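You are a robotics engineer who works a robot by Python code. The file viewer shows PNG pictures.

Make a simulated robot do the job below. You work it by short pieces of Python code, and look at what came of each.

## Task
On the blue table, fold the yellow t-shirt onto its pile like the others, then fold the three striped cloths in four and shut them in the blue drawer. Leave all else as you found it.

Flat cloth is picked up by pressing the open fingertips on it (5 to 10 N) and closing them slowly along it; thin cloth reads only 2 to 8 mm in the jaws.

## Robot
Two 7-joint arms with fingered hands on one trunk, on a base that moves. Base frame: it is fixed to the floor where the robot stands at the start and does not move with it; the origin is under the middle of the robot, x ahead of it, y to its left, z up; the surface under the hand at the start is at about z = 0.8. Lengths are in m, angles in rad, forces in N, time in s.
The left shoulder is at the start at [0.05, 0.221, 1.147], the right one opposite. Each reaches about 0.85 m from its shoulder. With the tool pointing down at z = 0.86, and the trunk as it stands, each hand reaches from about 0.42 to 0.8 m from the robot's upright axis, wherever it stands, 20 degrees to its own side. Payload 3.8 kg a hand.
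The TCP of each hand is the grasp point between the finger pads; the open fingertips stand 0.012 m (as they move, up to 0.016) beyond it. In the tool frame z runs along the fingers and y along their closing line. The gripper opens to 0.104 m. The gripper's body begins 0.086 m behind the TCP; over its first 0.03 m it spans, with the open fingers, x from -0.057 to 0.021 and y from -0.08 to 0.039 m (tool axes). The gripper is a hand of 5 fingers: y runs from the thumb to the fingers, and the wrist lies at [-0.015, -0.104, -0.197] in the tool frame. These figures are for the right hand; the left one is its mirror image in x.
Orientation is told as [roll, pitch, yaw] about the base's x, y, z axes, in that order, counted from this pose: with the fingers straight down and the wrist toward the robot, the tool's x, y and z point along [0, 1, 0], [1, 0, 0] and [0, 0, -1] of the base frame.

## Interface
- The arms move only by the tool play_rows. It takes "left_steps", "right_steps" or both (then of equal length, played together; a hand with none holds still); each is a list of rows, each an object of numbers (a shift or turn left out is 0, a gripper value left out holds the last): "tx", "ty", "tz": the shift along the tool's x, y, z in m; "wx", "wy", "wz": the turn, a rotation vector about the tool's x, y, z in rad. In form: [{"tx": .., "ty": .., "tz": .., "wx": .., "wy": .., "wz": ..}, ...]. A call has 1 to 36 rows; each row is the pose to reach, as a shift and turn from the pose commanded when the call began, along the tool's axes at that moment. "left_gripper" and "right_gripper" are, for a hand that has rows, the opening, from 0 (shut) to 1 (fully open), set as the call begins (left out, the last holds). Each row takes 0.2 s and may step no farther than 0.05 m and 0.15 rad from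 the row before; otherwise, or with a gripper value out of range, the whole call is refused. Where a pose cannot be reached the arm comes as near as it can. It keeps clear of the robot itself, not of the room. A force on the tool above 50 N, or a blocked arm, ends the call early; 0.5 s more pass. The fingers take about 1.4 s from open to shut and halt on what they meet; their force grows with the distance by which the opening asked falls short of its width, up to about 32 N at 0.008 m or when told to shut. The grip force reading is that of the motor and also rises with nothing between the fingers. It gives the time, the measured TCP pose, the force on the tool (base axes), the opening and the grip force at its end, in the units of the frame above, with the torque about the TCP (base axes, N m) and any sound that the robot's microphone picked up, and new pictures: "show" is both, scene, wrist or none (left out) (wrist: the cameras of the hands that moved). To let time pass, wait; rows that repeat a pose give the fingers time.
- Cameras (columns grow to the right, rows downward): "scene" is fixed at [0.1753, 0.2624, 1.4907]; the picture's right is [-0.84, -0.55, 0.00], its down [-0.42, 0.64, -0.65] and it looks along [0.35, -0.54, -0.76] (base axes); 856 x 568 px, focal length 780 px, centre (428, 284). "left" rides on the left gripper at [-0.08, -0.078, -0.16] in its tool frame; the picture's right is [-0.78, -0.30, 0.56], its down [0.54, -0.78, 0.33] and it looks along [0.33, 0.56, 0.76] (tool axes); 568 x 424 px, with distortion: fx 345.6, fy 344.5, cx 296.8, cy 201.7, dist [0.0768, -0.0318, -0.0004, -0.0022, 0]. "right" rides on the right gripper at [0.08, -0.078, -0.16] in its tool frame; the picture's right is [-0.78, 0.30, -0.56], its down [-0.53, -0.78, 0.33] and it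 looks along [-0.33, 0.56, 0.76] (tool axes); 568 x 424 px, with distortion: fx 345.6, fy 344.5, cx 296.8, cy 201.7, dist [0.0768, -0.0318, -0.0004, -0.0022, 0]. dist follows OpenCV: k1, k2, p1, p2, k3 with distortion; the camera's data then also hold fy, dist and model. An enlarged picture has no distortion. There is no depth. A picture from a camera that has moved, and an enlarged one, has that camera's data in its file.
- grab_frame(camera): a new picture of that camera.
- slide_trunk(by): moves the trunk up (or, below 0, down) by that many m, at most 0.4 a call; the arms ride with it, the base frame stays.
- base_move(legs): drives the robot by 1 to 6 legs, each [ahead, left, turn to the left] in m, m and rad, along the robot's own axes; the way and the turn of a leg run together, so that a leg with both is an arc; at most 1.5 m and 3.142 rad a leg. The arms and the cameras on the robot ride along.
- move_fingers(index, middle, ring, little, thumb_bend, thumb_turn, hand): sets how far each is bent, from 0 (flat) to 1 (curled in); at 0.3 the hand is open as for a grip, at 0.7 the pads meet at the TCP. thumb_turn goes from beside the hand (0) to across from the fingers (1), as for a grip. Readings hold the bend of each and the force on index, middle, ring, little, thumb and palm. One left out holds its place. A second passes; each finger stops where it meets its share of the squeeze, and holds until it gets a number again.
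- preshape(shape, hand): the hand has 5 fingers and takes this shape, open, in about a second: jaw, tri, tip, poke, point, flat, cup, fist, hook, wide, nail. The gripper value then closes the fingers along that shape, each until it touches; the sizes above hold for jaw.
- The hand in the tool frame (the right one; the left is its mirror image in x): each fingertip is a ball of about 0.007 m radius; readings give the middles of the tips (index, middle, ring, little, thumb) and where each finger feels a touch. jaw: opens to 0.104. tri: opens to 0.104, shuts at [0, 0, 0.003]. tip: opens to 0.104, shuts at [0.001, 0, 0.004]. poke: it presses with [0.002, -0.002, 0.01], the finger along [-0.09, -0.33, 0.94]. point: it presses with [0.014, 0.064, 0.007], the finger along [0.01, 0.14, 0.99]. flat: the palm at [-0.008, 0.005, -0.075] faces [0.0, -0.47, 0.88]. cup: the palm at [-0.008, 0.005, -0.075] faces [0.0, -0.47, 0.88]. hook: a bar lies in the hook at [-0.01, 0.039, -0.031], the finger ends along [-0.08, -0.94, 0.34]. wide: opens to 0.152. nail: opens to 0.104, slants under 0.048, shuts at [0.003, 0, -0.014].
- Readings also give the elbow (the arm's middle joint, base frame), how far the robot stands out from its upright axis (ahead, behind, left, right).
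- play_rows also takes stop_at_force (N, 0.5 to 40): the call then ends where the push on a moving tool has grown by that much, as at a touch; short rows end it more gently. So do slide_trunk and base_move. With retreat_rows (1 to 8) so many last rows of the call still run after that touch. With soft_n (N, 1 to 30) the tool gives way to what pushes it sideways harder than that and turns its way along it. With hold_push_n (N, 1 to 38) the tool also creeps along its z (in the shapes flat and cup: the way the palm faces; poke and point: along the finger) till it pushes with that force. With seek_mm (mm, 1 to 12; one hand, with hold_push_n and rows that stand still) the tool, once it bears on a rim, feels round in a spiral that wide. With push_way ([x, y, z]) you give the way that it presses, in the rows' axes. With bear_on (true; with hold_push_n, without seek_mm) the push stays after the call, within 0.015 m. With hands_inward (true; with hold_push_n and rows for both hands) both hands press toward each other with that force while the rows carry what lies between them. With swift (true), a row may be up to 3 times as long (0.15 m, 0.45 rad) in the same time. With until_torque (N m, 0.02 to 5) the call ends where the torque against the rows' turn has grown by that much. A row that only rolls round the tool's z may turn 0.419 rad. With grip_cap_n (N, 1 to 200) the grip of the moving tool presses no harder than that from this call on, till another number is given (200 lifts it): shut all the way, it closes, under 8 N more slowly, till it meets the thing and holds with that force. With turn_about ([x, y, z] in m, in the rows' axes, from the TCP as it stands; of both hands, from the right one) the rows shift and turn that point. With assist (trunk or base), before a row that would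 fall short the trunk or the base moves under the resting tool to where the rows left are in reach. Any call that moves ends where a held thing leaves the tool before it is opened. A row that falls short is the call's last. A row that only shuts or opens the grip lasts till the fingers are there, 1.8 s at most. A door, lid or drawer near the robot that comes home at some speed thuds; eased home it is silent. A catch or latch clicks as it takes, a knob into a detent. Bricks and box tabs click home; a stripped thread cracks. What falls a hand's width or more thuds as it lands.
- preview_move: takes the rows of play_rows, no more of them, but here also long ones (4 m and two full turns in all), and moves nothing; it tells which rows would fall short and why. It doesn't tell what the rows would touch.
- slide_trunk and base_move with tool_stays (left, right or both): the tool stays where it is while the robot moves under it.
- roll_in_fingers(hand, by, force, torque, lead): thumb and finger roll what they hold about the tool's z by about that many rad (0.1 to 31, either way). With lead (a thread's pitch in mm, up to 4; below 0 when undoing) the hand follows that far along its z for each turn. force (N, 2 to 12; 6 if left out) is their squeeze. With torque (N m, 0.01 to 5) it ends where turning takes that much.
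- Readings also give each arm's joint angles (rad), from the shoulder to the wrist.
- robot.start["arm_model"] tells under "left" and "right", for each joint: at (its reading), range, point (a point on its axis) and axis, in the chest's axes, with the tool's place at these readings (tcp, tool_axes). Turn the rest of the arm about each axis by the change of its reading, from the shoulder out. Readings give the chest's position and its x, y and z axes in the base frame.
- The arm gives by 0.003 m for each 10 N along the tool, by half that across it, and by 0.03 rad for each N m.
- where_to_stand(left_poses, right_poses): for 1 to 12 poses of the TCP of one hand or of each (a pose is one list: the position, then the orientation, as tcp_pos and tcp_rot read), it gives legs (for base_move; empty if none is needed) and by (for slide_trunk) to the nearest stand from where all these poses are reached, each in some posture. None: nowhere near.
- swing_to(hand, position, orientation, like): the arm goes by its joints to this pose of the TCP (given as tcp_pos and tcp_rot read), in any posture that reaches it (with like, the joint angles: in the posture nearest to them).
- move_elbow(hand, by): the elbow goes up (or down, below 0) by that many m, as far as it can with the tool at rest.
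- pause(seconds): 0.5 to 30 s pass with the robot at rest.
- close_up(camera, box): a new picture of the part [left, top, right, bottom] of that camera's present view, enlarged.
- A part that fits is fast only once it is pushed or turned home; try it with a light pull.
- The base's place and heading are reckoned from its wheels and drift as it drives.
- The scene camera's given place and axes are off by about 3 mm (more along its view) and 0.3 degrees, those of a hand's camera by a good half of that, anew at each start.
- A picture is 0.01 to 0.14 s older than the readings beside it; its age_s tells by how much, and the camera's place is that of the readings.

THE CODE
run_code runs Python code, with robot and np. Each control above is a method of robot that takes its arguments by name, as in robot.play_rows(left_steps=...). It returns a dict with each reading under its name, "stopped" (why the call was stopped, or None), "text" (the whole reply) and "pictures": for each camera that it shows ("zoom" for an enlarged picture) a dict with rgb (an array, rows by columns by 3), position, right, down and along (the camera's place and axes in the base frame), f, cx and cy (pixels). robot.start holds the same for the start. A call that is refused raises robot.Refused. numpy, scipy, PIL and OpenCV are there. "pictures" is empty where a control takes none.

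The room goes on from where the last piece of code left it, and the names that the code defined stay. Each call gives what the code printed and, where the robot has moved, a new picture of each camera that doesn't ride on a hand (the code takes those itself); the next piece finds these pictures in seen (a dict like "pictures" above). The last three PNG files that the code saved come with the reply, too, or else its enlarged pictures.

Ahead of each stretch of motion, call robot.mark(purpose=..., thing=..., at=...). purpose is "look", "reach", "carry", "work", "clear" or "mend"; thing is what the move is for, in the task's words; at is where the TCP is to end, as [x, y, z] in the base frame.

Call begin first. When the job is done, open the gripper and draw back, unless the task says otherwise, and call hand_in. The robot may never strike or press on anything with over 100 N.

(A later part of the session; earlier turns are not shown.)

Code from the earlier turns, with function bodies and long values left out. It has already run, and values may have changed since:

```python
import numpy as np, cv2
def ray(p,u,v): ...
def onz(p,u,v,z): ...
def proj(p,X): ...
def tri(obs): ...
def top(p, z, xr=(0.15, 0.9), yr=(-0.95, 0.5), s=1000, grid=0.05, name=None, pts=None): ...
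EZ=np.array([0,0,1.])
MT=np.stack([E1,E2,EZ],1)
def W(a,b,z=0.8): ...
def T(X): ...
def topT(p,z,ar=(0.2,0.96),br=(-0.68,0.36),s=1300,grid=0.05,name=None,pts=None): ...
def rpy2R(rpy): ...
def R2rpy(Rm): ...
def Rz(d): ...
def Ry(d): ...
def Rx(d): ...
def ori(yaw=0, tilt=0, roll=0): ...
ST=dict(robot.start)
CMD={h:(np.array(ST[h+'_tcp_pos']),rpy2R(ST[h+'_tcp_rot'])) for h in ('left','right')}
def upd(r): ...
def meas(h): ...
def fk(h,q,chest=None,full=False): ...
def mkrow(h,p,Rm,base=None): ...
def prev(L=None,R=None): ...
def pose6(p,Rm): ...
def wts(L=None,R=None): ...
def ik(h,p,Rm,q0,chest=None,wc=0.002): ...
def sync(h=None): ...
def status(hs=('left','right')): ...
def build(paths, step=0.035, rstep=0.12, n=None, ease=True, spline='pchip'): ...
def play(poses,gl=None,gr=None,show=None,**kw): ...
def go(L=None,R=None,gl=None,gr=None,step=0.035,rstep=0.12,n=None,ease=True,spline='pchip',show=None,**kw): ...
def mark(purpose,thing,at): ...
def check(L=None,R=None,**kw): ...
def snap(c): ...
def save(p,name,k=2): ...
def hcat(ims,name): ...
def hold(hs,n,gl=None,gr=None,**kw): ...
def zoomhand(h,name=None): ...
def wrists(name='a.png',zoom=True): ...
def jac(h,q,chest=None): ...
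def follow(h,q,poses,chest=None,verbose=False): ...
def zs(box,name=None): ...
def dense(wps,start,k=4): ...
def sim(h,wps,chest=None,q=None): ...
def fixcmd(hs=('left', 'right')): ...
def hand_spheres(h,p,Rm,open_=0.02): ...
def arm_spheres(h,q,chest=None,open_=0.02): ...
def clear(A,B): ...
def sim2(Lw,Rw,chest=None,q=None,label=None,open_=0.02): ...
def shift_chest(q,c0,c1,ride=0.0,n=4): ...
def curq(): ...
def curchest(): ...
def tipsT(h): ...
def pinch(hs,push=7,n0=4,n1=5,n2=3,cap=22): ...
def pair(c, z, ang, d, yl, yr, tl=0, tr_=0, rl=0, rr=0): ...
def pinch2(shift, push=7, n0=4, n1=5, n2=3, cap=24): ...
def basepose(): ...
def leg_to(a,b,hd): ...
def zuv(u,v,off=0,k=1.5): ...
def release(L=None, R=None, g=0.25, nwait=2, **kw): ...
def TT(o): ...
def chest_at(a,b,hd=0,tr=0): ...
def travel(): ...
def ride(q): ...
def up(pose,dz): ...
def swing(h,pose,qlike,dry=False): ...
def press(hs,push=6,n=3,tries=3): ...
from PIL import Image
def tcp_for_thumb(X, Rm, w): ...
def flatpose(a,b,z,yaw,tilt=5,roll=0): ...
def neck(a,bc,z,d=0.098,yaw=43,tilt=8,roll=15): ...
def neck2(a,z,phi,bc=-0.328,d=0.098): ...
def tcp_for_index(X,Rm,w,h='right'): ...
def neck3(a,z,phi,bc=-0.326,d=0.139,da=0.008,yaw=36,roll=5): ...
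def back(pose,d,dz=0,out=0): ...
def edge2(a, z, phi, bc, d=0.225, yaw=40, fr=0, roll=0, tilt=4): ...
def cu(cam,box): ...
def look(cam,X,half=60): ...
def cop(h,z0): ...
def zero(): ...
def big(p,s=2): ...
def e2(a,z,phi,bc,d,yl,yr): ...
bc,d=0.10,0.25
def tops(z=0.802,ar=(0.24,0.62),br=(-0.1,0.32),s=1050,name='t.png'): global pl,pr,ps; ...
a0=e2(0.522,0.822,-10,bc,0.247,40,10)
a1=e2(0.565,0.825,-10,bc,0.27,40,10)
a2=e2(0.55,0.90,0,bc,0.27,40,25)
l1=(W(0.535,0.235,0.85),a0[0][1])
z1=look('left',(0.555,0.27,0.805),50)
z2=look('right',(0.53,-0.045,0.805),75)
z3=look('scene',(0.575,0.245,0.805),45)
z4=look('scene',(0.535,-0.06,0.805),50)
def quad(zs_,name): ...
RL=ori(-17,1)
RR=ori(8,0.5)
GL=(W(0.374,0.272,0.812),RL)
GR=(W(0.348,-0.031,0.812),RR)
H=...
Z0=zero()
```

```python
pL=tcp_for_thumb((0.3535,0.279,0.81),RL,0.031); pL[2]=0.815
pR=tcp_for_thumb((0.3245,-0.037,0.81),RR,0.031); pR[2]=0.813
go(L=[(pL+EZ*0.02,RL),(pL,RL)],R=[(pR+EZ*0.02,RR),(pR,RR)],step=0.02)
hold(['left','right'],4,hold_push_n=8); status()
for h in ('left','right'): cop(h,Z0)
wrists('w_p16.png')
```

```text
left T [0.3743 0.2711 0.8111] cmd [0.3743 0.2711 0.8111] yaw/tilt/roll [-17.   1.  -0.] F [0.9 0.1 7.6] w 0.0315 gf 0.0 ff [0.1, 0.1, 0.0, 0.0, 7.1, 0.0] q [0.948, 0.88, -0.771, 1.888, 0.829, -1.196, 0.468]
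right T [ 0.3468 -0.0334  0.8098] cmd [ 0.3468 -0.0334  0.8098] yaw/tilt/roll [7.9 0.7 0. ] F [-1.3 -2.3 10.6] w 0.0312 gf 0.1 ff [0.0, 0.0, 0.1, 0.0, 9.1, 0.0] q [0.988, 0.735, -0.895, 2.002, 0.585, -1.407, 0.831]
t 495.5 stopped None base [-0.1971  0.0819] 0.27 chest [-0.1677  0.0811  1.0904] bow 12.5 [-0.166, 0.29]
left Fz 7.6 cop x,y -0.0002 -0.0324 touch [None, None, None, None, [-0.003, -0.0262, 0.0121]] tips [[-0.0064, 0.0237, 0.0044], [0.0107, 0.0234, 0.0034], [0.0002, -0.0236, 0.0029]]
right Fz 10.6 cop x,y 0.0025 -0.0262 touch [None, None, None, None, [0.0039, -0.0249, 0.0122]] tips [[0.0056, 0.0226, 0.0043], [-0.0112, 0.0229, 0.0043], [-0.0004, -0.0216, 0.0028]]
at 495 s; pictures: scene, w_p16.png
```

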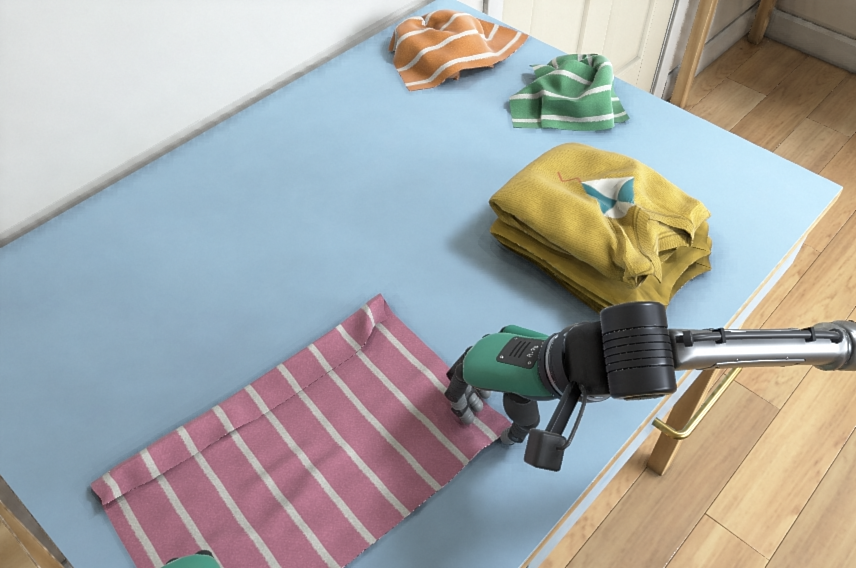

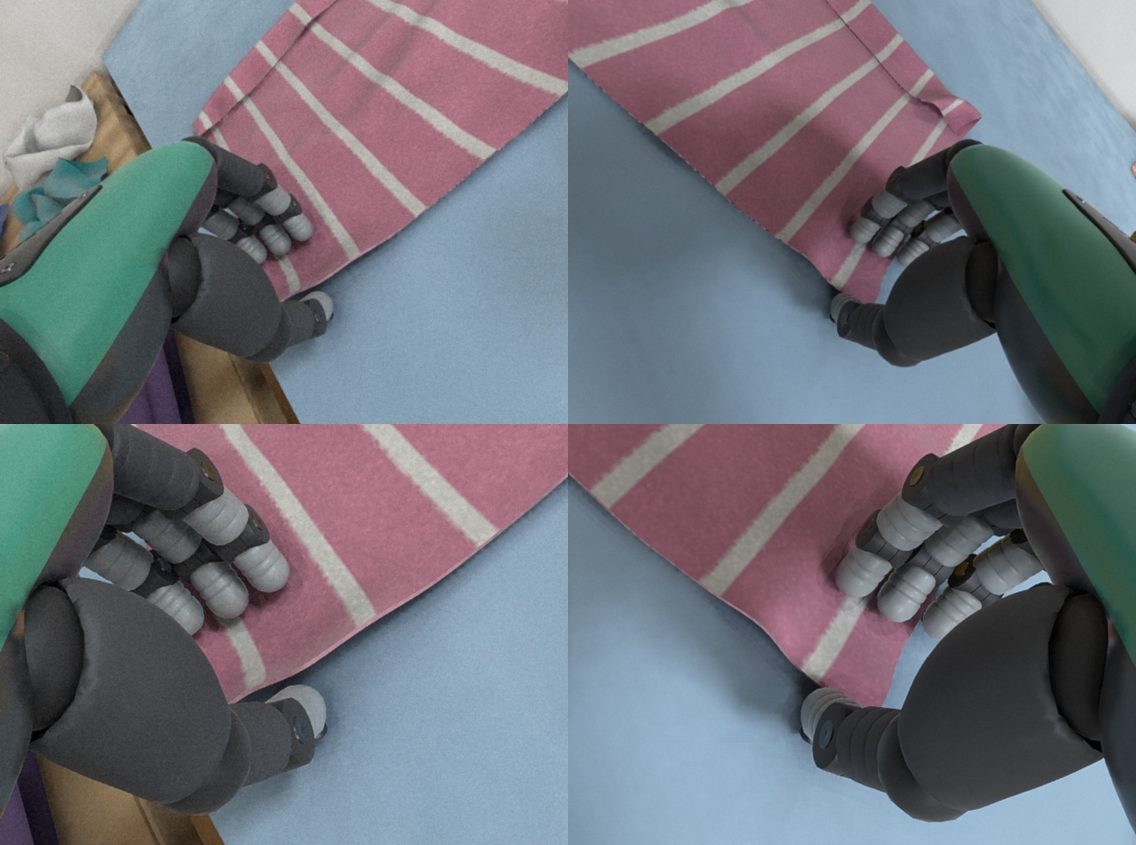

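```python
go(L=[(CMD['left'][0],ori(-17,-1.6))],R=[(CMD['right'][0],ori(8,-1.6))],n=3,ease=False,hold_push_n=8)
ys=[cop(h,Z0) for h in ('left','right')]
if min(ys)>-0.012:
    pinch2({'left':-0.011,'right':-0.011},push=8,n0=0,n1=6,cap=20)
    for h in ('left','right'): cop(h,Z0)
wrists('w_p17.png')
```

```text
left Fz 7.6 cop x,y -0.0004 0.0216 touch [None, None, None, None, [-0.003, -0.0262, 0.0121]] tips [[-0.0059, 0.022, 0.0033], [0.0117, 0.0217, 0.0044], [0.0003, -0.0248, 0.0035]]
right Fz 6.9 cop x,y -0.0114 0.0242 touch [None, None, None, None, [0.0039, -0.0249, 0.0122]] tips [[0.0056, 0.0226, 0.0043], [-0.0105, 0.022, 0.0034], [-0.0002, -0.0243, 0.002]]
  widths [0.0, 0.0]
left T [0.3642 0.2736 0.8113] cmd [0.3642 0.2736 0.8113] yaw/tilt/roll [-17.   -1.3   0.1] F [ 0.4 -1.   6.7] w 0.0 gf 20.5 ff [0.1, 0.1, 0.1, 0.0, 0.0, 0.1] q [0.955, 0.89, -0.77, 1.904, 0.857, -1.243, 0.466]
right T [ 0.3358 -0.0352  0.8106] cmd [ 0.3358 -0.0352  0.8106] yaw/tilt/roll [ 8.1 -1.4 -0.2] F [-2.  -0.7  7.2] w 0.0 gf 20.4 ff [0.0, 0.0, 0.1, 0.0, 0.0, 0.1] q [0.988, 0.742, -0.887, 2.023, 0.616, -1.447, 0.829]
t 499.1 stopped None base [-0.1971  0.082 ] 0.27 chest [-0.1673  0.081   1.0903] bow 12.5 [-0.166, 0.29]
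left Fz 6.7 cop x,y 0.0056 -0.008 touch [None, None, None, None, [-0.0038, -0.0141, 0.013]] tips [[-0.0053, 0.0023, 0.0036], [0.0095, 0.0019, 0.004], [0.0005, -0.0062, 0.0036]]
right Fz 7.2 cop x,y -0.0115 -0.0038 touch [None, None, None, None, [0.0035, -0.0133, 0.0129]] tips [[0.0061, -0.0002, 0.0022], [-0.0105, 0.0032, 0.0032], [0.0004, -0.0057, 0.0043]]
at 499 s; pictures: scene, w_p17.png
```

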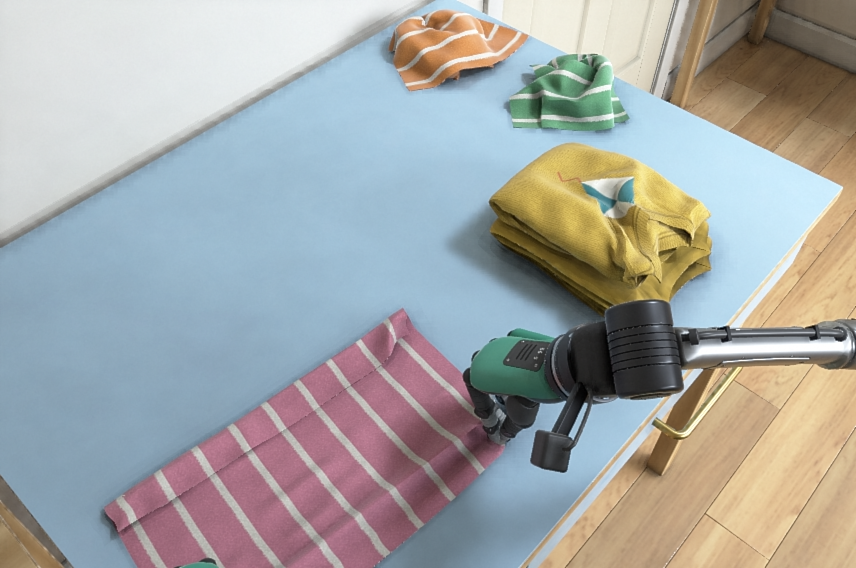

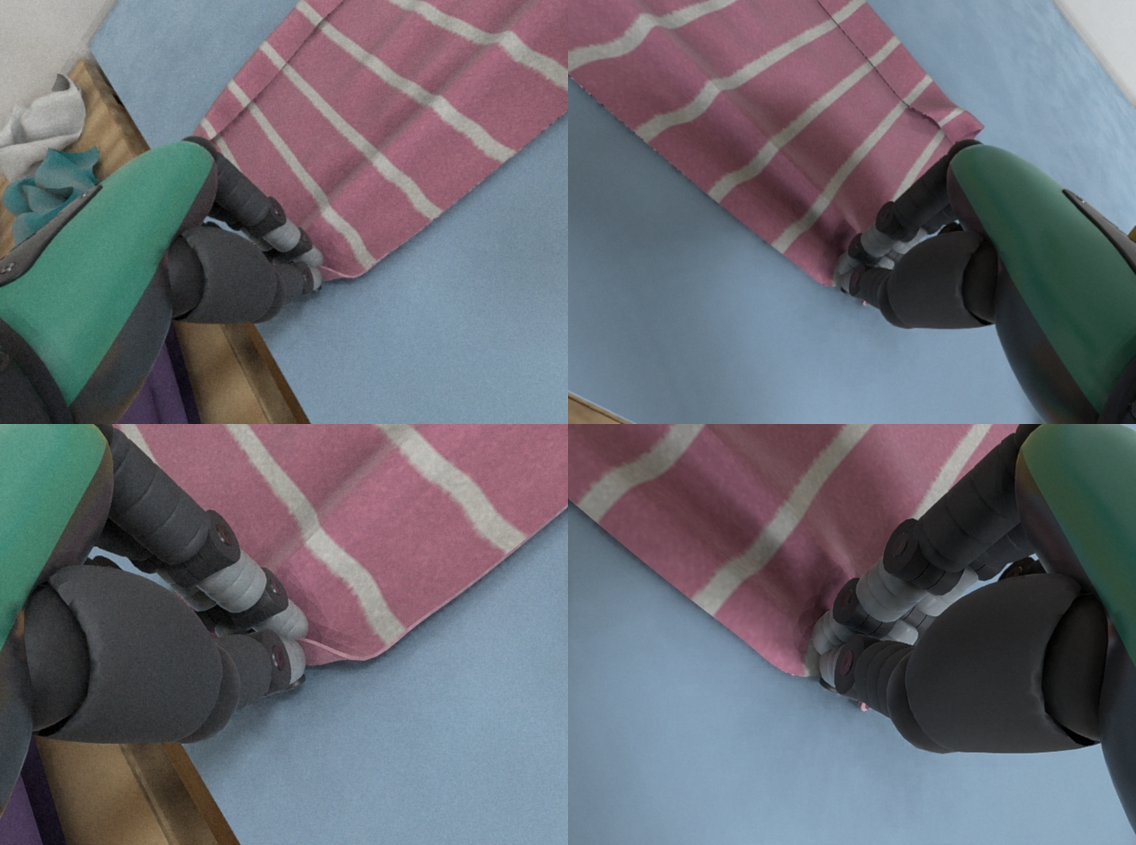

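```python
mark('work','pink striped cloth: lift the near edge',CMD['right'][0]+EZ*0.06)
L1=(W(0.378,0.269,0.865),ori(-15,0)); R1=(W(0.355,-0.032,0.865),ori(9,0))
go(L=[L1],R=[R1],step=0.015); status()
def tips():
    for h in ('left','right'): print(h,np.array(ST[h+'_fingertips'])[[0,1,4]].round(4).tolist())
tips(); wrists('w_p18.png')
```

```text
left T [0.378  0.2688 0.8658] cmd [0.378 0.269 0.865] yaw/tilt/roll [-14.9  -0.5  -0. ] F [ 0.6 -0.2  0.5] w 0.0 gf 20.3 ff [0.0, 0.0, 0.0, 0.0, 0.1, 0.0] q [1.063, 0.845, -0.735, 1.895, 0.887, -1.367, 0.49]
right T [ 0.3545 -0.0319  0.8647] cmd [ 0.355 -0.032  0.865] yaw/tilt/roll [ 9.  -0.3  0.2] F [-1.7 -1.7  0. ] w 0.0 gf 20.1 ff [0.0, 0.1, 0.0, 0.0, 0.0, 0.0] q [1.094, 0.696, -0.831, 1.99, 0.696, -1.527, 0.771]
t 501.8 stopped None base [-0.1971  0.0819] 0.27 chest [-0.1657  0.0808  1.0902] bow 12.6 [-0.166, 0.29]
left [[-0.0053, 0.0023, 0.0036], [0.0095, 0.0019, 0.004], [0.0005, -0.0062, 0.0036]]
right [[0.0071, -0.0002, 0.0041], [-0.0125, 0.0031, 0.0044], [-0.0024, -0.0024, 0.0021]]
at 502 s; pictures: scene, w_p18.png
```

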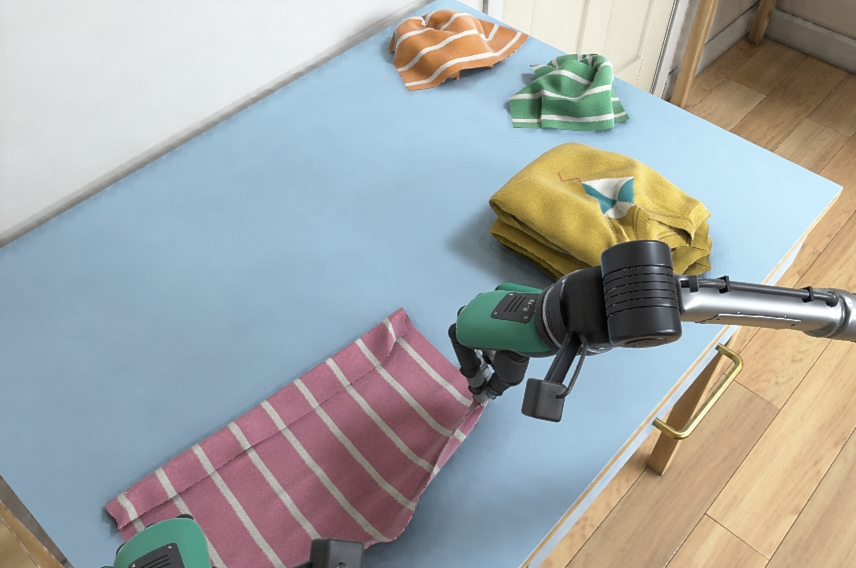

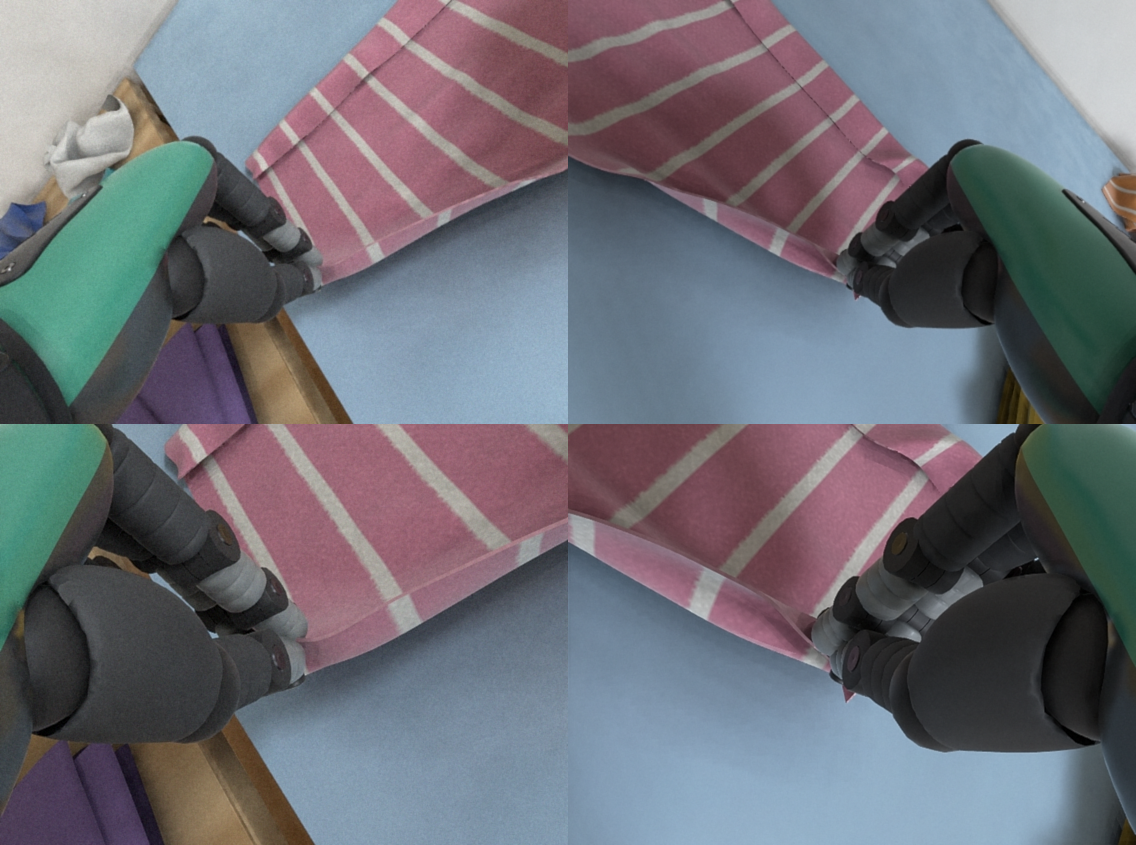

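```python
bc,d=0.112,0.302
def e3(a,z,phi,bc=0.112,d=0.302,yl=12,yr=12,fr=0,tilt=0):
    return edge2(a,z,phi,bc,d,yl,fr,tilt=tilt)[0],edge2(a,z,phi,bc,d,yr,fr,tilt=tilt)[1]
S=[e3(0.43,0.95,3,0.116,fr=-3),e3(0.515,1.065,8,fr=-1)]
sim2([s[0] for s in S],[s[1] for s in S],curchest(),curq(),'')
mark('work','pink striped cloth: let the lip drop open',S[-1][1][0])
go(L=[s[0] for s in S],R=[s[1] for s in S],step=0.025); status(); tips()
wrists('w_p19.png',zoom=False)
```

```text
l: err 0.000@1 marg 0.54 j6@1 elb [0.07 0.49 0.97] | r: err 0.000@1 marg 0.44 j6@0 elb [ 0.09 -0.29  0.96] |  clear (0.122, 11, 11) @ 0
left T [0.5195 0.2632 1.0649] cmd [0.5176 0.263  1.065 ] yaw/tilt/roll [-13.    7.6   1.6] F [ 0.9 -0.   0.2] w 0.0 gf 20.0 ff [0.0, 0.0, 0.0, 0.0, 0.0, 0.1] q [1.648, 0.442, -0.731, 1.18, 0.852, -1.456, 0.213]
right T [ 0.5136 -0.0398  1.0637] cmd [ 0.5124 -0.039   1.065 ] yaw/tilt/roll [11.2  7.4 -1.7] F [-1.5 -1.9  0.4] w 0.0 gf 19.8 ff [0.1, 0.0, 0.1, 0.1, 0.1, 0.1] q [1.66, 0.356, -0.78, 1.211, 0.778, -1.491, 0.358]
t 504.7 stopped None base [-0.1971  0.082 ] 0.27 chest [-0.1654  0.081   1.0896] bow 12.7 [-0.166, 0.29]
left [[-0.0053, 0.0023, 0.0036], [0.0075, 0.002, 0.0043], [0.0005, -0.0062, 0.0036]]
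right [[0.0071, -0.0002, 0.0041], [-0.0125, 0.0031, 0.0044], [-0.0024, -0.0024, 0.0021]]
at 505 s; pictures: scene, w_p19.png
```

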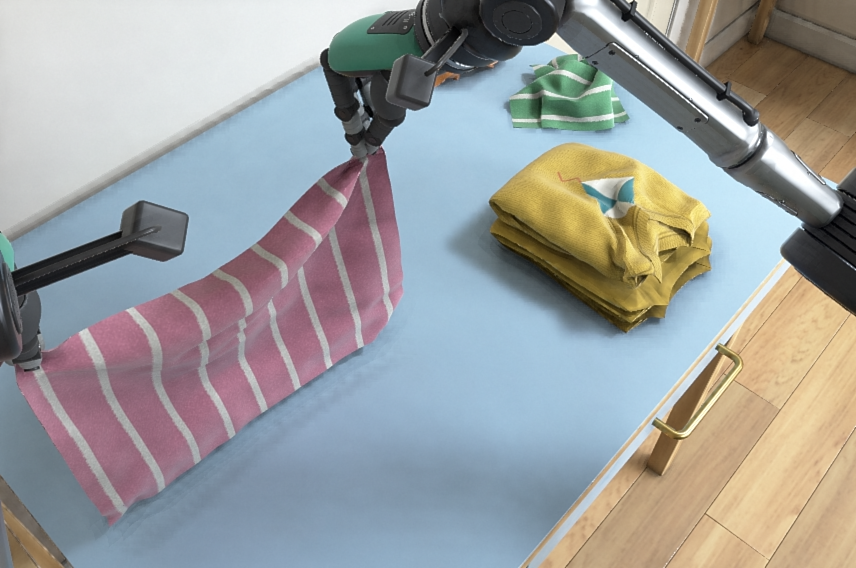

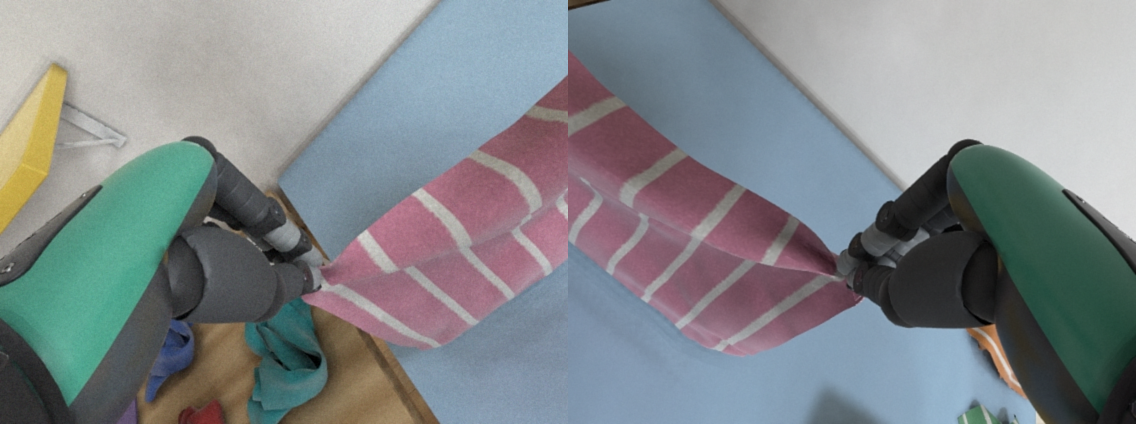

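```python
z1=cu('scene',[290,260,430,400]); z2=cu('scene',[70,420,230,550]); z3=cu('left',[330,250,530,400]); z4=cu('right',[60,250,260,400])
quad([z1,z2,z3,z4],'c_p5.png')
```

```text
at 507 s; pictures: c_p5.png
```

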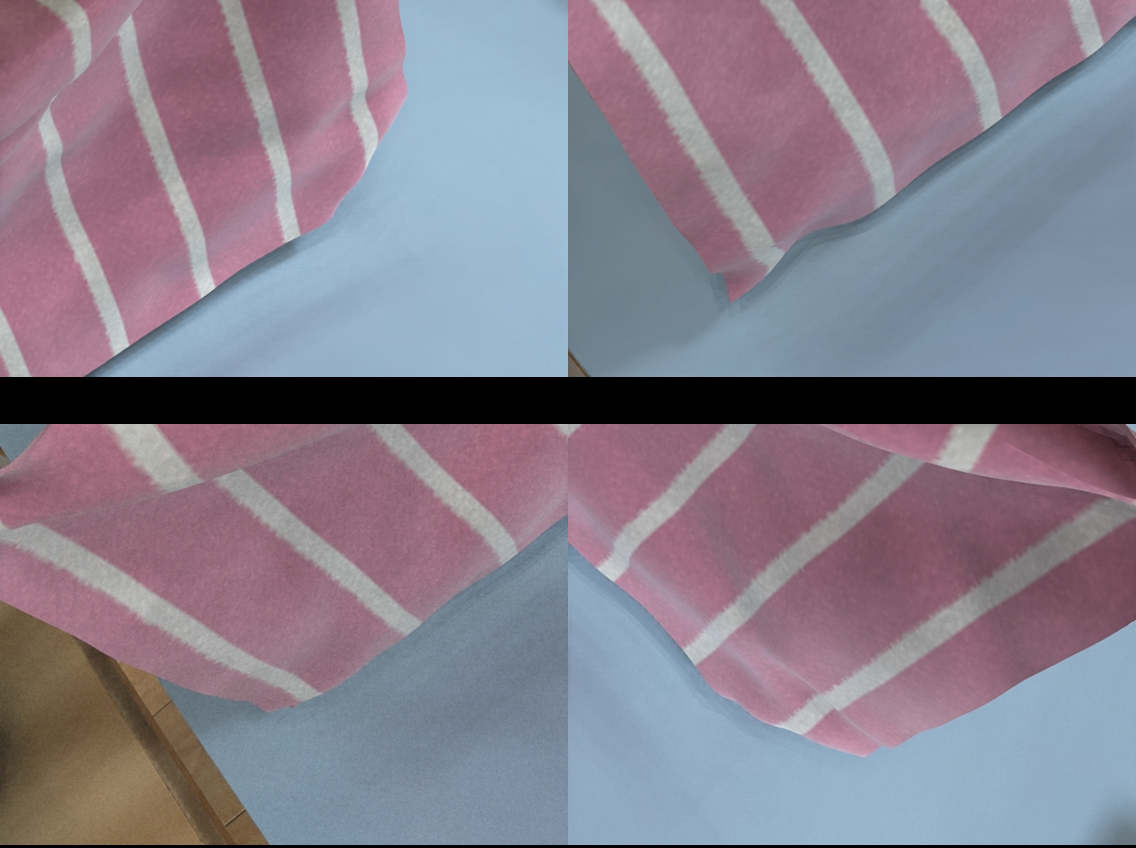

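```python
S=[e3(0.50,1.025,12,d=0.311),e3(0.44,0.955,15,d=0.311),e3(0.355,0.885,15,d=0.311)]
sim2([s[0] for s in S],[s[1] for s in S],curchest(),curq(),'')
mark('work','pink striped cloth: lay its lower half flat',S[-1][1][0])
go(L=[s[0] for s in S],R=[s[1] for s in S],step=0.02); status(); tips()
wrists('w_p20.png',zoom=False); tops(name='t_p8.png',ar=(0.28,0.62),br=(-0.1,0.32),s=1050)
```

```text
l: err 0.000@0 marg 0.32 j4@2 elb [-0.    0.54  0.96] | r: err 0.000@0 marg 0.33 j4@2 elb [ 0.04 -0.34  0.94] |  clear (0.131, 11, 11) @ 0
left T [0.3554 0.2674 0.8856] cmd [0.355  0.2675 0.885 ] yaw/tilt/roll [-12.3  14.3   3.2] F [1.  0.1 0.2] w 0.0 gf 20.2 ff [0.0, 0.0, 0.0, 0.0, 0.0, 0.0] q [0.922, 1.012, -0.709, 2.189, 0.639, -1.21, 0.728]
right T [ 0.3555 -0.0438  0.8846] cmd [ 0.355  -0.0435  0.885 ] yaw/tilt/roll [12.5 14.3 -3.1] F [-0.8 -1.2  0.7] w 0.0 gf 20.1 ff [0.1, 0.0, 0.0, 0.1, 0.1, 0.0] q [0.991, 0.831, -0.803, 2.176, 0.511, -1.347, 0.792]
t 510.0 stopped None base [-0.1971  0.0819] 0.27 chest [-0.1656  0.0809  1.0898] bow 12.6 [-0.166, 0.29]
left [[-0.0053, 0.0023, 0.0036], [0.0075, 0.002, 0.0043], [0.0008, -0.0047, 0.004]]
right [[0.0071, -0.0002, 0.0041], [-0.0125, 0.0031, 0.0044], [-0.0024, -0.0024, 0.0021]]
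at 510 s; pictures: scene, w_p20.png, t_p8.png
```

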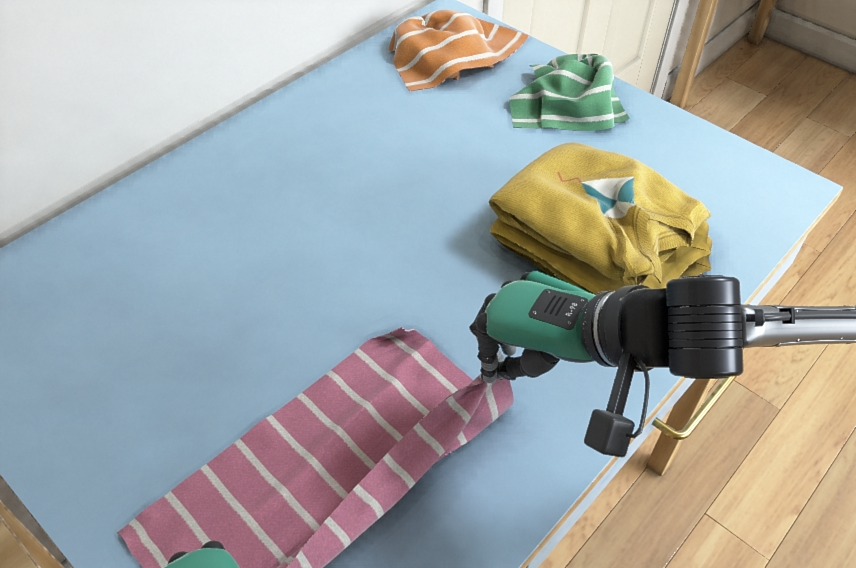

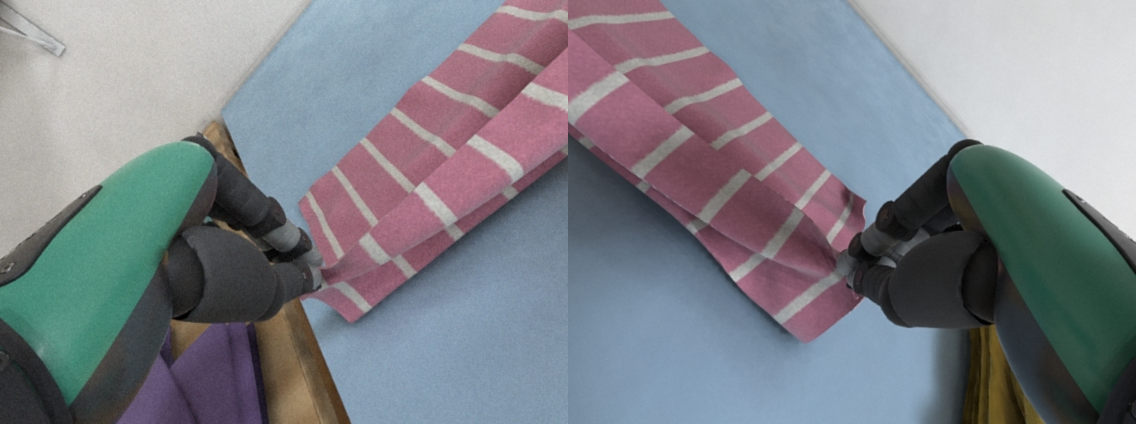

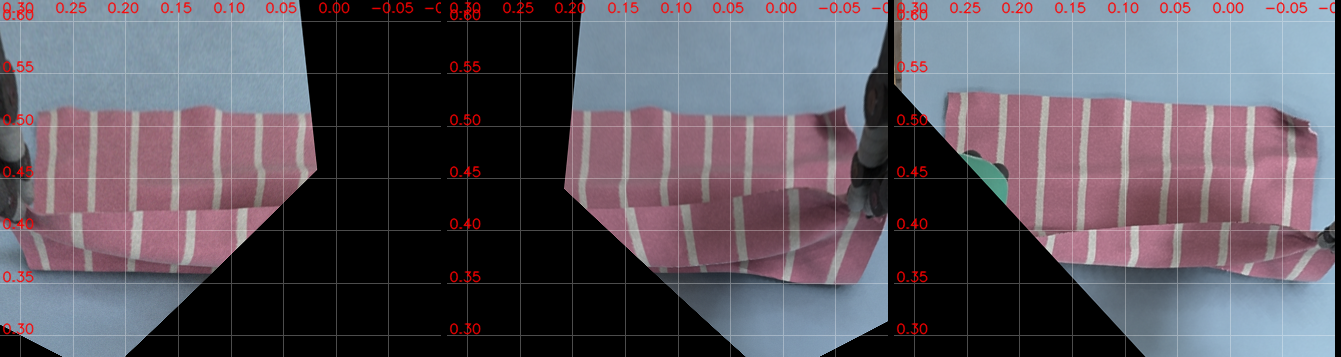

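```python
S=[e3(0.42,0.89,12,0.11,d=0.316),e3(0.484,0.845,5,0.109,d=0.318,yl=8,yr=8)]
mark('work','pink striped cloth: first fold',S[-1][1][0])
go(L=[s[0] for s in S],R=[s[1] for s in S],step=0.018); status(); tips()
wrists('w_p21.png',zoom=False); tops(name='t_p9.png',ar=(0.32,0.6),br=(-0.1,0.32),s=1050)
```

```text
left T [0.484  0.2675 0.8446] cmd [0.484 0.268 0.845] yaw/tilt/roll [-8.   4.7  1. ] F [ 0.6 -0.3  0.7] w 0.0 gf 20.1 ff [0.0, 0.0, 0.0, 0.1, 0.0, 0.0] q [1.183, 0.613, -0.81, 1.491, 0.695, -1.215, 0.466]
right T [ 0.4845 -0.0501  0.8437] cmd [ 0.484 -0.05   0.845] yaw/tilt/roll [ 8.2  4.7 -0.7] F [-1.7 -1.5  0.3] w 0.0 gf 20.7 ff [0.1, 0.1, 0.1, 0.1, 0.0, 0.0] q [1.211, 0.522, -0.862, 1.48, 0.628, -1.248, 0.557]
t 512.5 stopped None base [-0.1971  0.082 ] 0.27 chest [-0.1652  0.0811  1.0888] bow 12.7 [-0.166, 0.29]
left [[-0.0053, 0.0023, 0.0036], [0.0084, 0.0021, 0.0047], [0.0008, -0.0047, 0.004]]
right [[0.0071, -0.0002, 0.0041], [-0.0125, 0.0031, 0.0044], [-0.0024, -0.0024, 0.0021]]
at 513 s; pictures: scene, w_p21.png, t_p9.png
```

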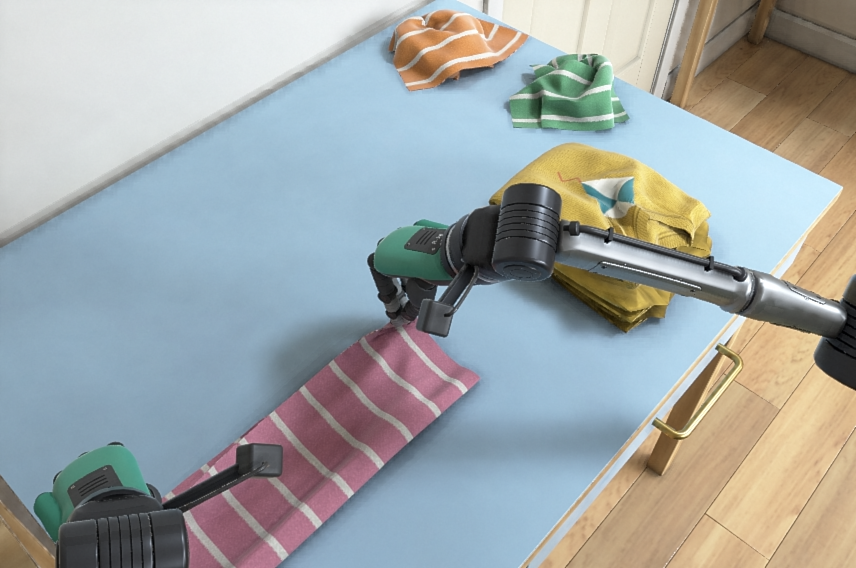

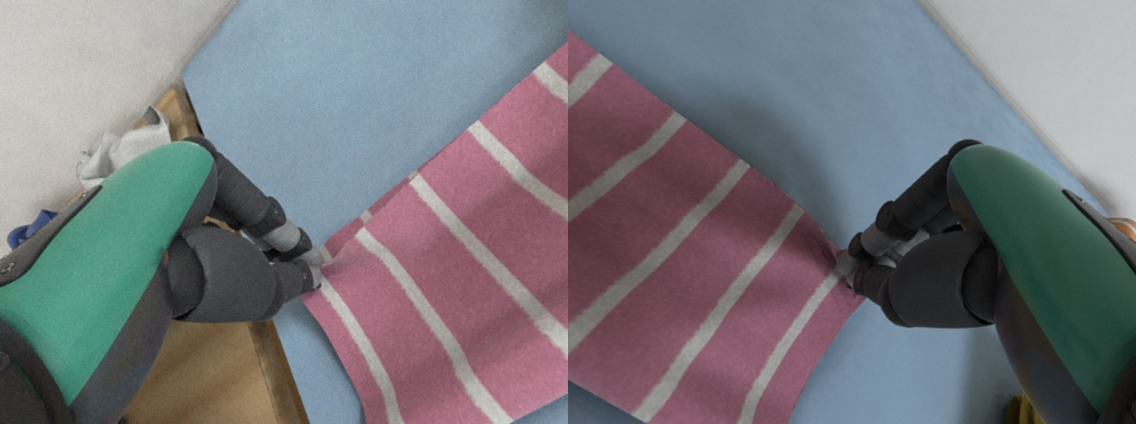

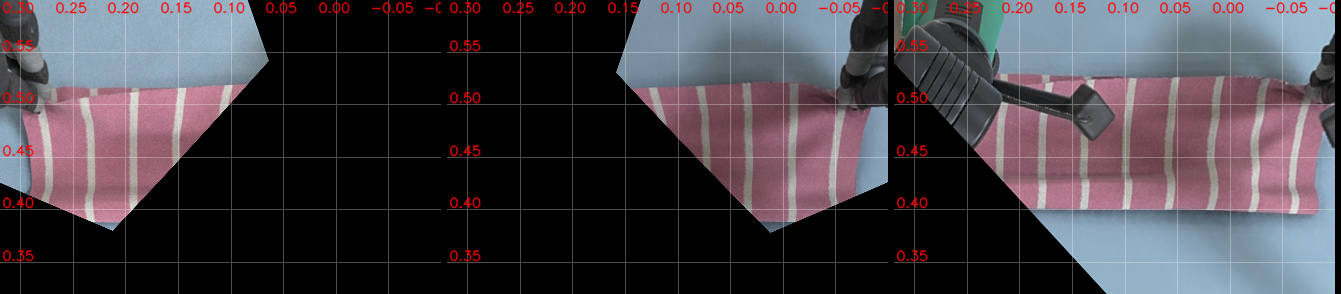

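```python
l0=(W(0.500,0.267,0.821),ori(-6,-3)); r0=(W(0.489,-0.049,0.822),ori(6,-3))
l1=(W(0.512,0.267,0.85),ori(-6,-3)); r1=(W(0.503,-0.049,0.85),ori(6,-3))
l2=(W(0.51,0.22,0.91),ori(-35,0)); r2=(W(0.46,-0.06,0.90),ori(35,0))
mark('work','pink striped cloth: first fold',r0[0])
go(L=[l0],R=[r0],step=0.012)
mark('clear','pink striped cloth',r2[0])
release(L=[l0,l1,l2],R=[r0,r1,r2],g=0.32,nwait=3,step=0.025); status()
wrists('w_p22.png',zoom=False); tops(name='t_p10.png',ar=(0.32,0.6),br=(-0.1,0.32),s=1050)
```

```text
left T [0.511  0.2199 0.91  ] cmd [0.51 0.22 0.91] yaw/tilt/roll [-34.7  -0.2  -0.1] F [0.4 0.2 0.9] w 0.0334 gf 0.1 ff [0.0, 0.1, 0.1, 0.0, 0.1, 0.0] q [1.445, 0.4, -0.782, 1.079, 1.059, -1.304, -0.175]
right T [ 0.4606 -0.0606  0.8995] cmd [ 0.46 -0.06  0.9 ] yaw/tilt/roll [34.8 -0.1  0.2] F [-0.9 -0.3 -0.1] w 0.0342 gf 0.0 ff [0.1, 0.1, 0.1, 0.0, 0.1, 0.0] q [1.304, 0.567, -0.761, 1.419, 1.065, -1.339, -0.028]
t 517.6 stopped None base [-0.1971  0.0819] 0.27 chest [-0.1654  0.0811  1.0897] bow 12.6 [-0.166, 0.29]
at 518 s; pictures: scene, w_p22.png, t_p10.png
```

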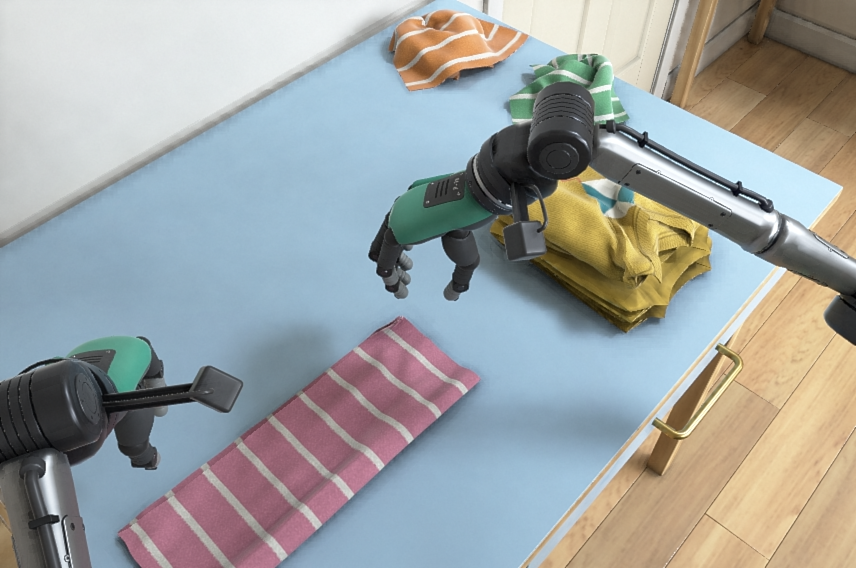

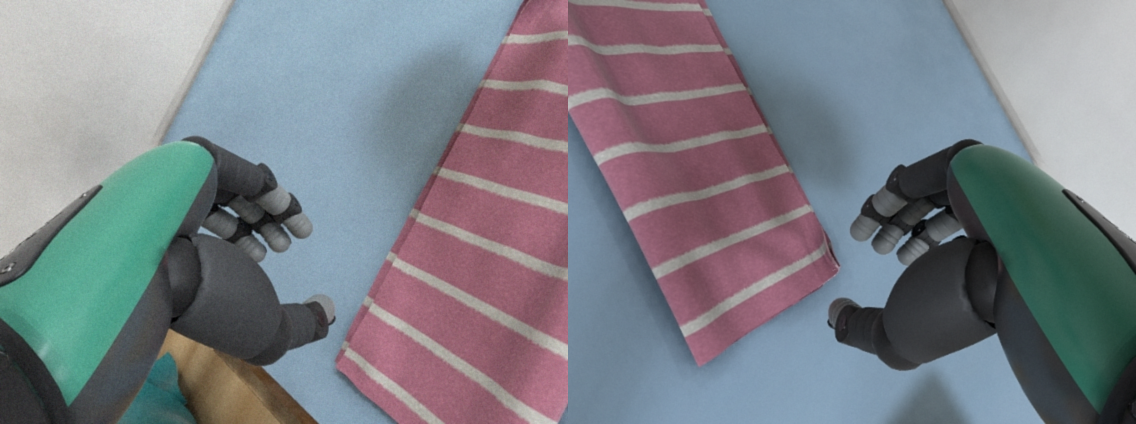

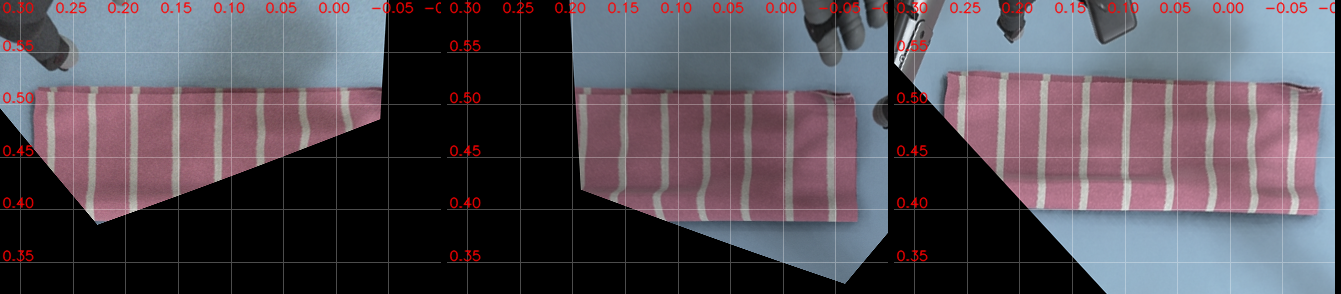

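```python
def side2(b,z,psi,aL=0.498,aR=0.402,yl=-90,yr=80,psiR=None):
    # psi>0: both tools lean to point toward the right (-b)
    QL=MT@Rx(-psi)@MT.T; QR=MT@Rx(-(psi if psiR is None else psiR))@MT.T
    return (W(aL,b,z),QL@ori(yl,0)),(W(aR,b,z),QR@ori(yr,0))
print(T(side2(0,0.8,30)[0][1][:,2]))
for ba,bb in [(-0.12,0.08),(-0.09,0.08),(-0.07,0.10),(-0.09,0.12)]:
  for yl,yr in [(-90,80),(-80,70)]:
    ch=chest_at(ba,bb,0,-0.059)
    S=[side2(-0.048,0.88,0,yl=yl,yr=yr),side2(-0.048,0.812,0,yl=yl,yr=yr),side2(0.0,0.89,0,yl=yl,yr=yr),side2(0.11,0.92,10,yl=yl,yr=yr,psiR=0),side2(0.21,0.89,15,yl=yl,yr=yr,psiR=0),side2(0.265,0.825,15,yl=yl,yr=yr,psiR=5)]
    sim2([s[0] for s in S],[s[1] for s in S],ch,curq(),str((ba,bb,yl,yr)),open_=0.032)
```

```text
[ 0.    -0.5   -0.866]
(-0.12, 0.08, -90, 80) l: err 0.000@1 marg 0.17 j4@1 elb [0.19 0.43 0.95] | r: err 0.000@5 marg 0.32 j2@5 elb [ 0.13 -0.32  0.93] |  clear (0.012, 3, 4) @ 0
(-0.12, 0.08, -80, 70) l: err 0.000@1 marg 0.29 j2@1 elb [0.17 0.44 0.94] | r: err 0.000@5 marg 0.35 j2@5 elb [ 0.12 -0.33  0.93] |  clear (0.007, 5, 4) @ 0
(-0.09, 0.08, -90, 80) l: err 0.000@1 marg 0.33 j2@1 elb [0.19 0.45 0.94] | r: err 0.000@5 marg 0.37 j2@5 elb [ 0.14 -0.34  0.93] |  clear (0.012, 3, 4) @ 0
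(-0.09, 0.08, -80, 70) l: err 0.000@1 marg 0.38 j2@0 elb [0.17 0.46 0.93] | r: err 0.000@5 marg 0.39 j2@5 elb [ 0.13 -0.35  0.93] |  clear (0.007, 5, 4) @ 0
(-0.07, 0.1, -90, 80) l: err 0.000@1 marg 0.32 j2@0 elb [0.2  0.48 0.93] | r: err 0.000@5 marg 0.46 j2@5 elb [ 0.14 -0.34  0.94] |  clear (0.012, 3, 4) @ 0
(-0.07, 0.1, -80, 70) l: err 0.000@1 marg 0.37 j2@0 elb [0.18 0.49 0.92] | r: err 0.000@3 marg 0.47 j2@5 elb [ 0.13 -0.35  0.94] |  clear (0.007, 5, 4) @ 0
(-0.09, 0.12, -90, 80) l: err 0.000@1 marg 0.18 j2@1 elb [0.19 0.48 0.93] | r: err 0.000@5 marg 0.49 j2@5 elb [ 0.12 -0.32  0.94] |  clear (0.009, 3, 4) @ 0
(-0.09, 0.12, -80, 70) l: err 0.000@1 marg 0.26 j2@1 elb [0.18 0.49 0.92] | r: err 0.000@3 marg 0.51 j2@5 elb [ 0.11 -0.33  0.94] |  clear (0.007, 5, 4) @ 0
at 518 s; pictures: none, as the robot has not moved
```

```python
res=[]
for yl in (-105,-95,-85,-75):
  for yr in (50,60,70,80,90,100):
    for rl,rr in [(0,0),(6,6)]:
        Lp=(W(0.499,-0.048,0.812),ori(yl,0,-rl)); Rp=(W(0.401,-0.048,0.812),ori(yr,0,-rr))
        res.append((clear(hand_spheres('left',*Lp,0.032),hand_spheres('right',*Rp,0.032)),yl,yr,rl,rr))
for r_ in sorted(res,reverse=True)[:8]: print(r_)
for r_ in sorted([x for x in res if x[3]==0],reverse=True)[:6]: print(r_)
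print(T(ori(-90,0,-6)[:,2]),T(ori(90,0,-6)[:,2]))
```

```text
((0.04, 6, 8), -95, 100, 6, 6)
((0.039, 6, 7), -105, 90, 6, 6)
((0.036, 6, 8), -105, 100, 6, 6)
((0.036, 5, 4), -95, 90, 6, 6)
((0.035, 6, 7), -105, 80, 6, 6)
((0.035, 5, 4), -85, 100, 6, 6)
((0.033, 6, 7), -105, 70, 6, 6)
((0.031, 6, 7), -105, 60, 6, 6)
((0.021, 8, 7), -95, 90, 0, 0)
((0.02, 6, 7), -105, 90, 0, 0)
((0.018, 8, 7), -85, 100, 0, 0)
((0.018, 6, 8), -95, 100, 0, 0)
((0.018, 6, 7), -95, 80, 0, 0)
((0.017, 6, 7), -85, 50, 0, 0)
[-0.1045 -0.     -0.9945] [ 0.1045 -0.     -0.9945]
at 518 s; pictures: none, as the robot has not moved
```

```python
def side2(b,z,psi,aL=0.499,aR=0.403,yl=-95,yr=88,psiR=None,lean=4,tl=0,tr=0):
    QL=MT@Rx(-psi)@MT.T; QR=MT@Rx(-(psi if psiR is None else psiR))@MT.T
    return (W(aL,b,z),QL@ori(yl,tl,-lean)),(W(aR,b,z),QR@ori(yr,tr,-lean))
G=side2(-0.05,0.865,0)
mark('reach','pink striped cloth: right end',W(0.403,-0.05,0.812))
upd(robot.base_move(legs=[leg_to(-0.105,0.08,0)],tool_stays='both')); sync()
M=(W(0.51,0.09,0.90),ori(-72,0,-2)),(W(0.415,-0.06,0.885),ori(68,0,-2))
sim2([M[0],G[0]],[M[1],G[1]],curchest(),curq(),'',open_=0.034); check([M[0],G[0]],[M[1],G[1]])
```

```text
l: err 0.001@1 marg -0.08 j4@1 elb [0.2  0.43 0.97] | r: err 0.000@0 marg 0.55 j6@1 elb [ 0.15 -0.33  0.95] |  clear (0.028, 3, 4) @ 1
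12 rows; every row is in reach
at 520 s; pictures: scene
```

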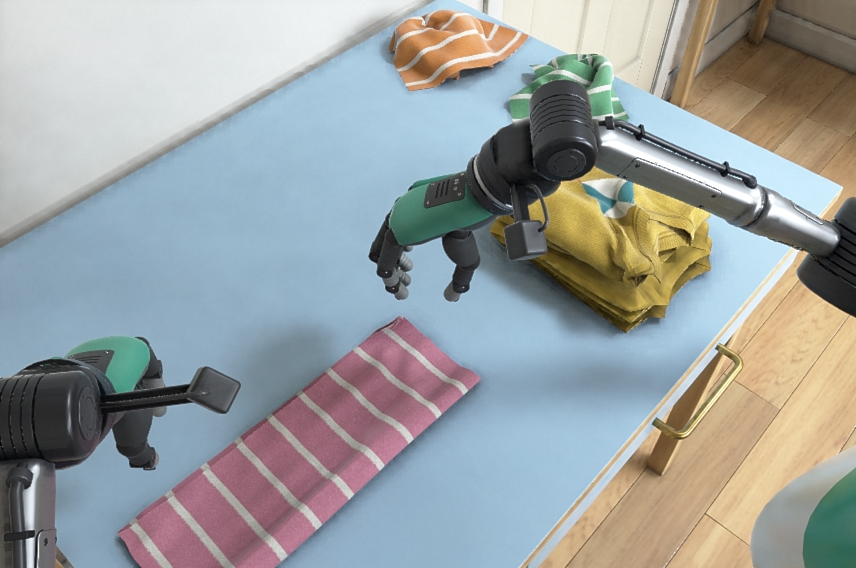

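```python
def side2(b,z,psi,aL=0.499,aR=0.403,yl=-90,yr=90,psiR=None,ll=0,lr=6,tl=0,tr=0):
    QL=MT@Rx(-psi)@MT.T; QR=MT@Rx(-(psi if psiR is None else psiR))@MT.T
    return (W(aL,b,z),QL@ori(yl,tl,-ll)),(W(aR,b,z),QR@ori(yr,tr,-lr))
G=side2(-0.05,0.865,0)
S=[M,G,side2(-0.05,0.812,0),side2(0.0,0.89,3,psiR=0),side2(0.11,0.92,10,psiR=0),side2(0.21,0.89,15,psiR=0),side2(0.265,0.825,15,psiR=5)]
sim2([s[0] for s in S],[s[1] for s in S],curchest(),curq(),'',open_=0.034); check([s[0] for s in S],[s[1] for s in S])
```

```text
l: err 0.000@1 marg 0.26 j2@2 elb [0.19 0.44 0.95] | r: err 0.000@6 marg 0.35 j2@6 elb [ 0.13 -0.33  0.94] |  clear (0.024, 5, 4) @ 1
24 rows; every row is in reach
at 520 s; pictures: scene
```

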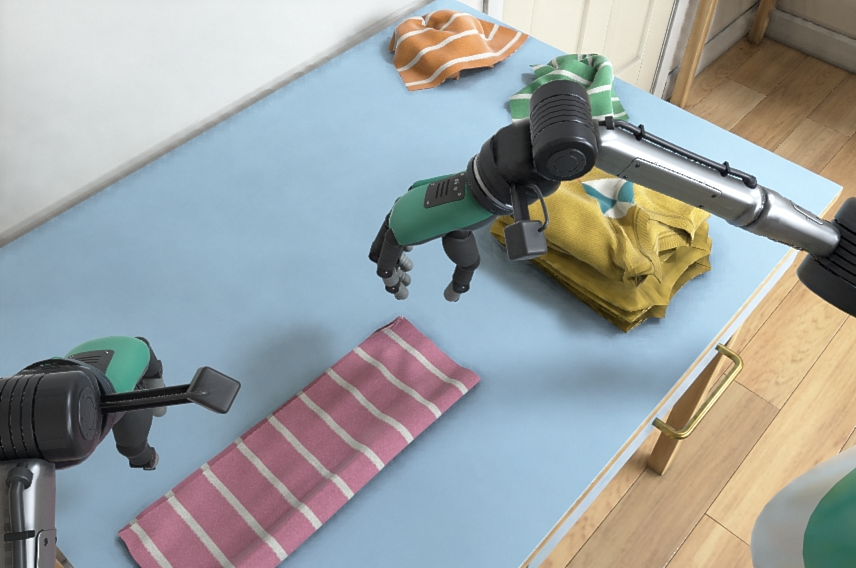

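```python
go(L=[M[0],G[0]],R=[M[1],G[1]],step=0.035); status(); Z0=zero()
wrists('w_p23.png'); tops(name='t_p11.png',ar=(0.35,0.55),br=(-0.12,0.08),s=2200)
```

```text
left T [ 0.4997 -0.0499  0.865 ] cmd [ 0.499 -0.05   0.865] yaw/tilt/roll [-90.    0.1   0.1] F [-0.1  0.6  0.9] w 0.0334 gf 0.0 ff [0.1, 0.0, 0.0, 0.1, 0.1, 0.0] q [1.529, -0.11, -0.984, 0.716, 1.428, -1.328, -0.901]
right T [ 0.4028 -0.0499  0.8646] cmd [ 0.403 -0.05   0.865] yaw/tilt/roll [89.9 -0.2 -6. ] F [0.7 0.8 0.6] w 0.0342 gf 0.0 ff [0.0, 0.0, 0.0, 0.1, 0.0, 0.0] q [1.051, 0.775, -0.677, 1.805, 1.534, -1.457, -0.84]
t 523.7 stopped None base [-0.1077  0.0822] 0.1 chest [-0.0734  0.079   1.0899] bow 12.6 [-0.166, 0.29]
at 524 s; pictures: scene, w_p23.png, t_p11.png
```

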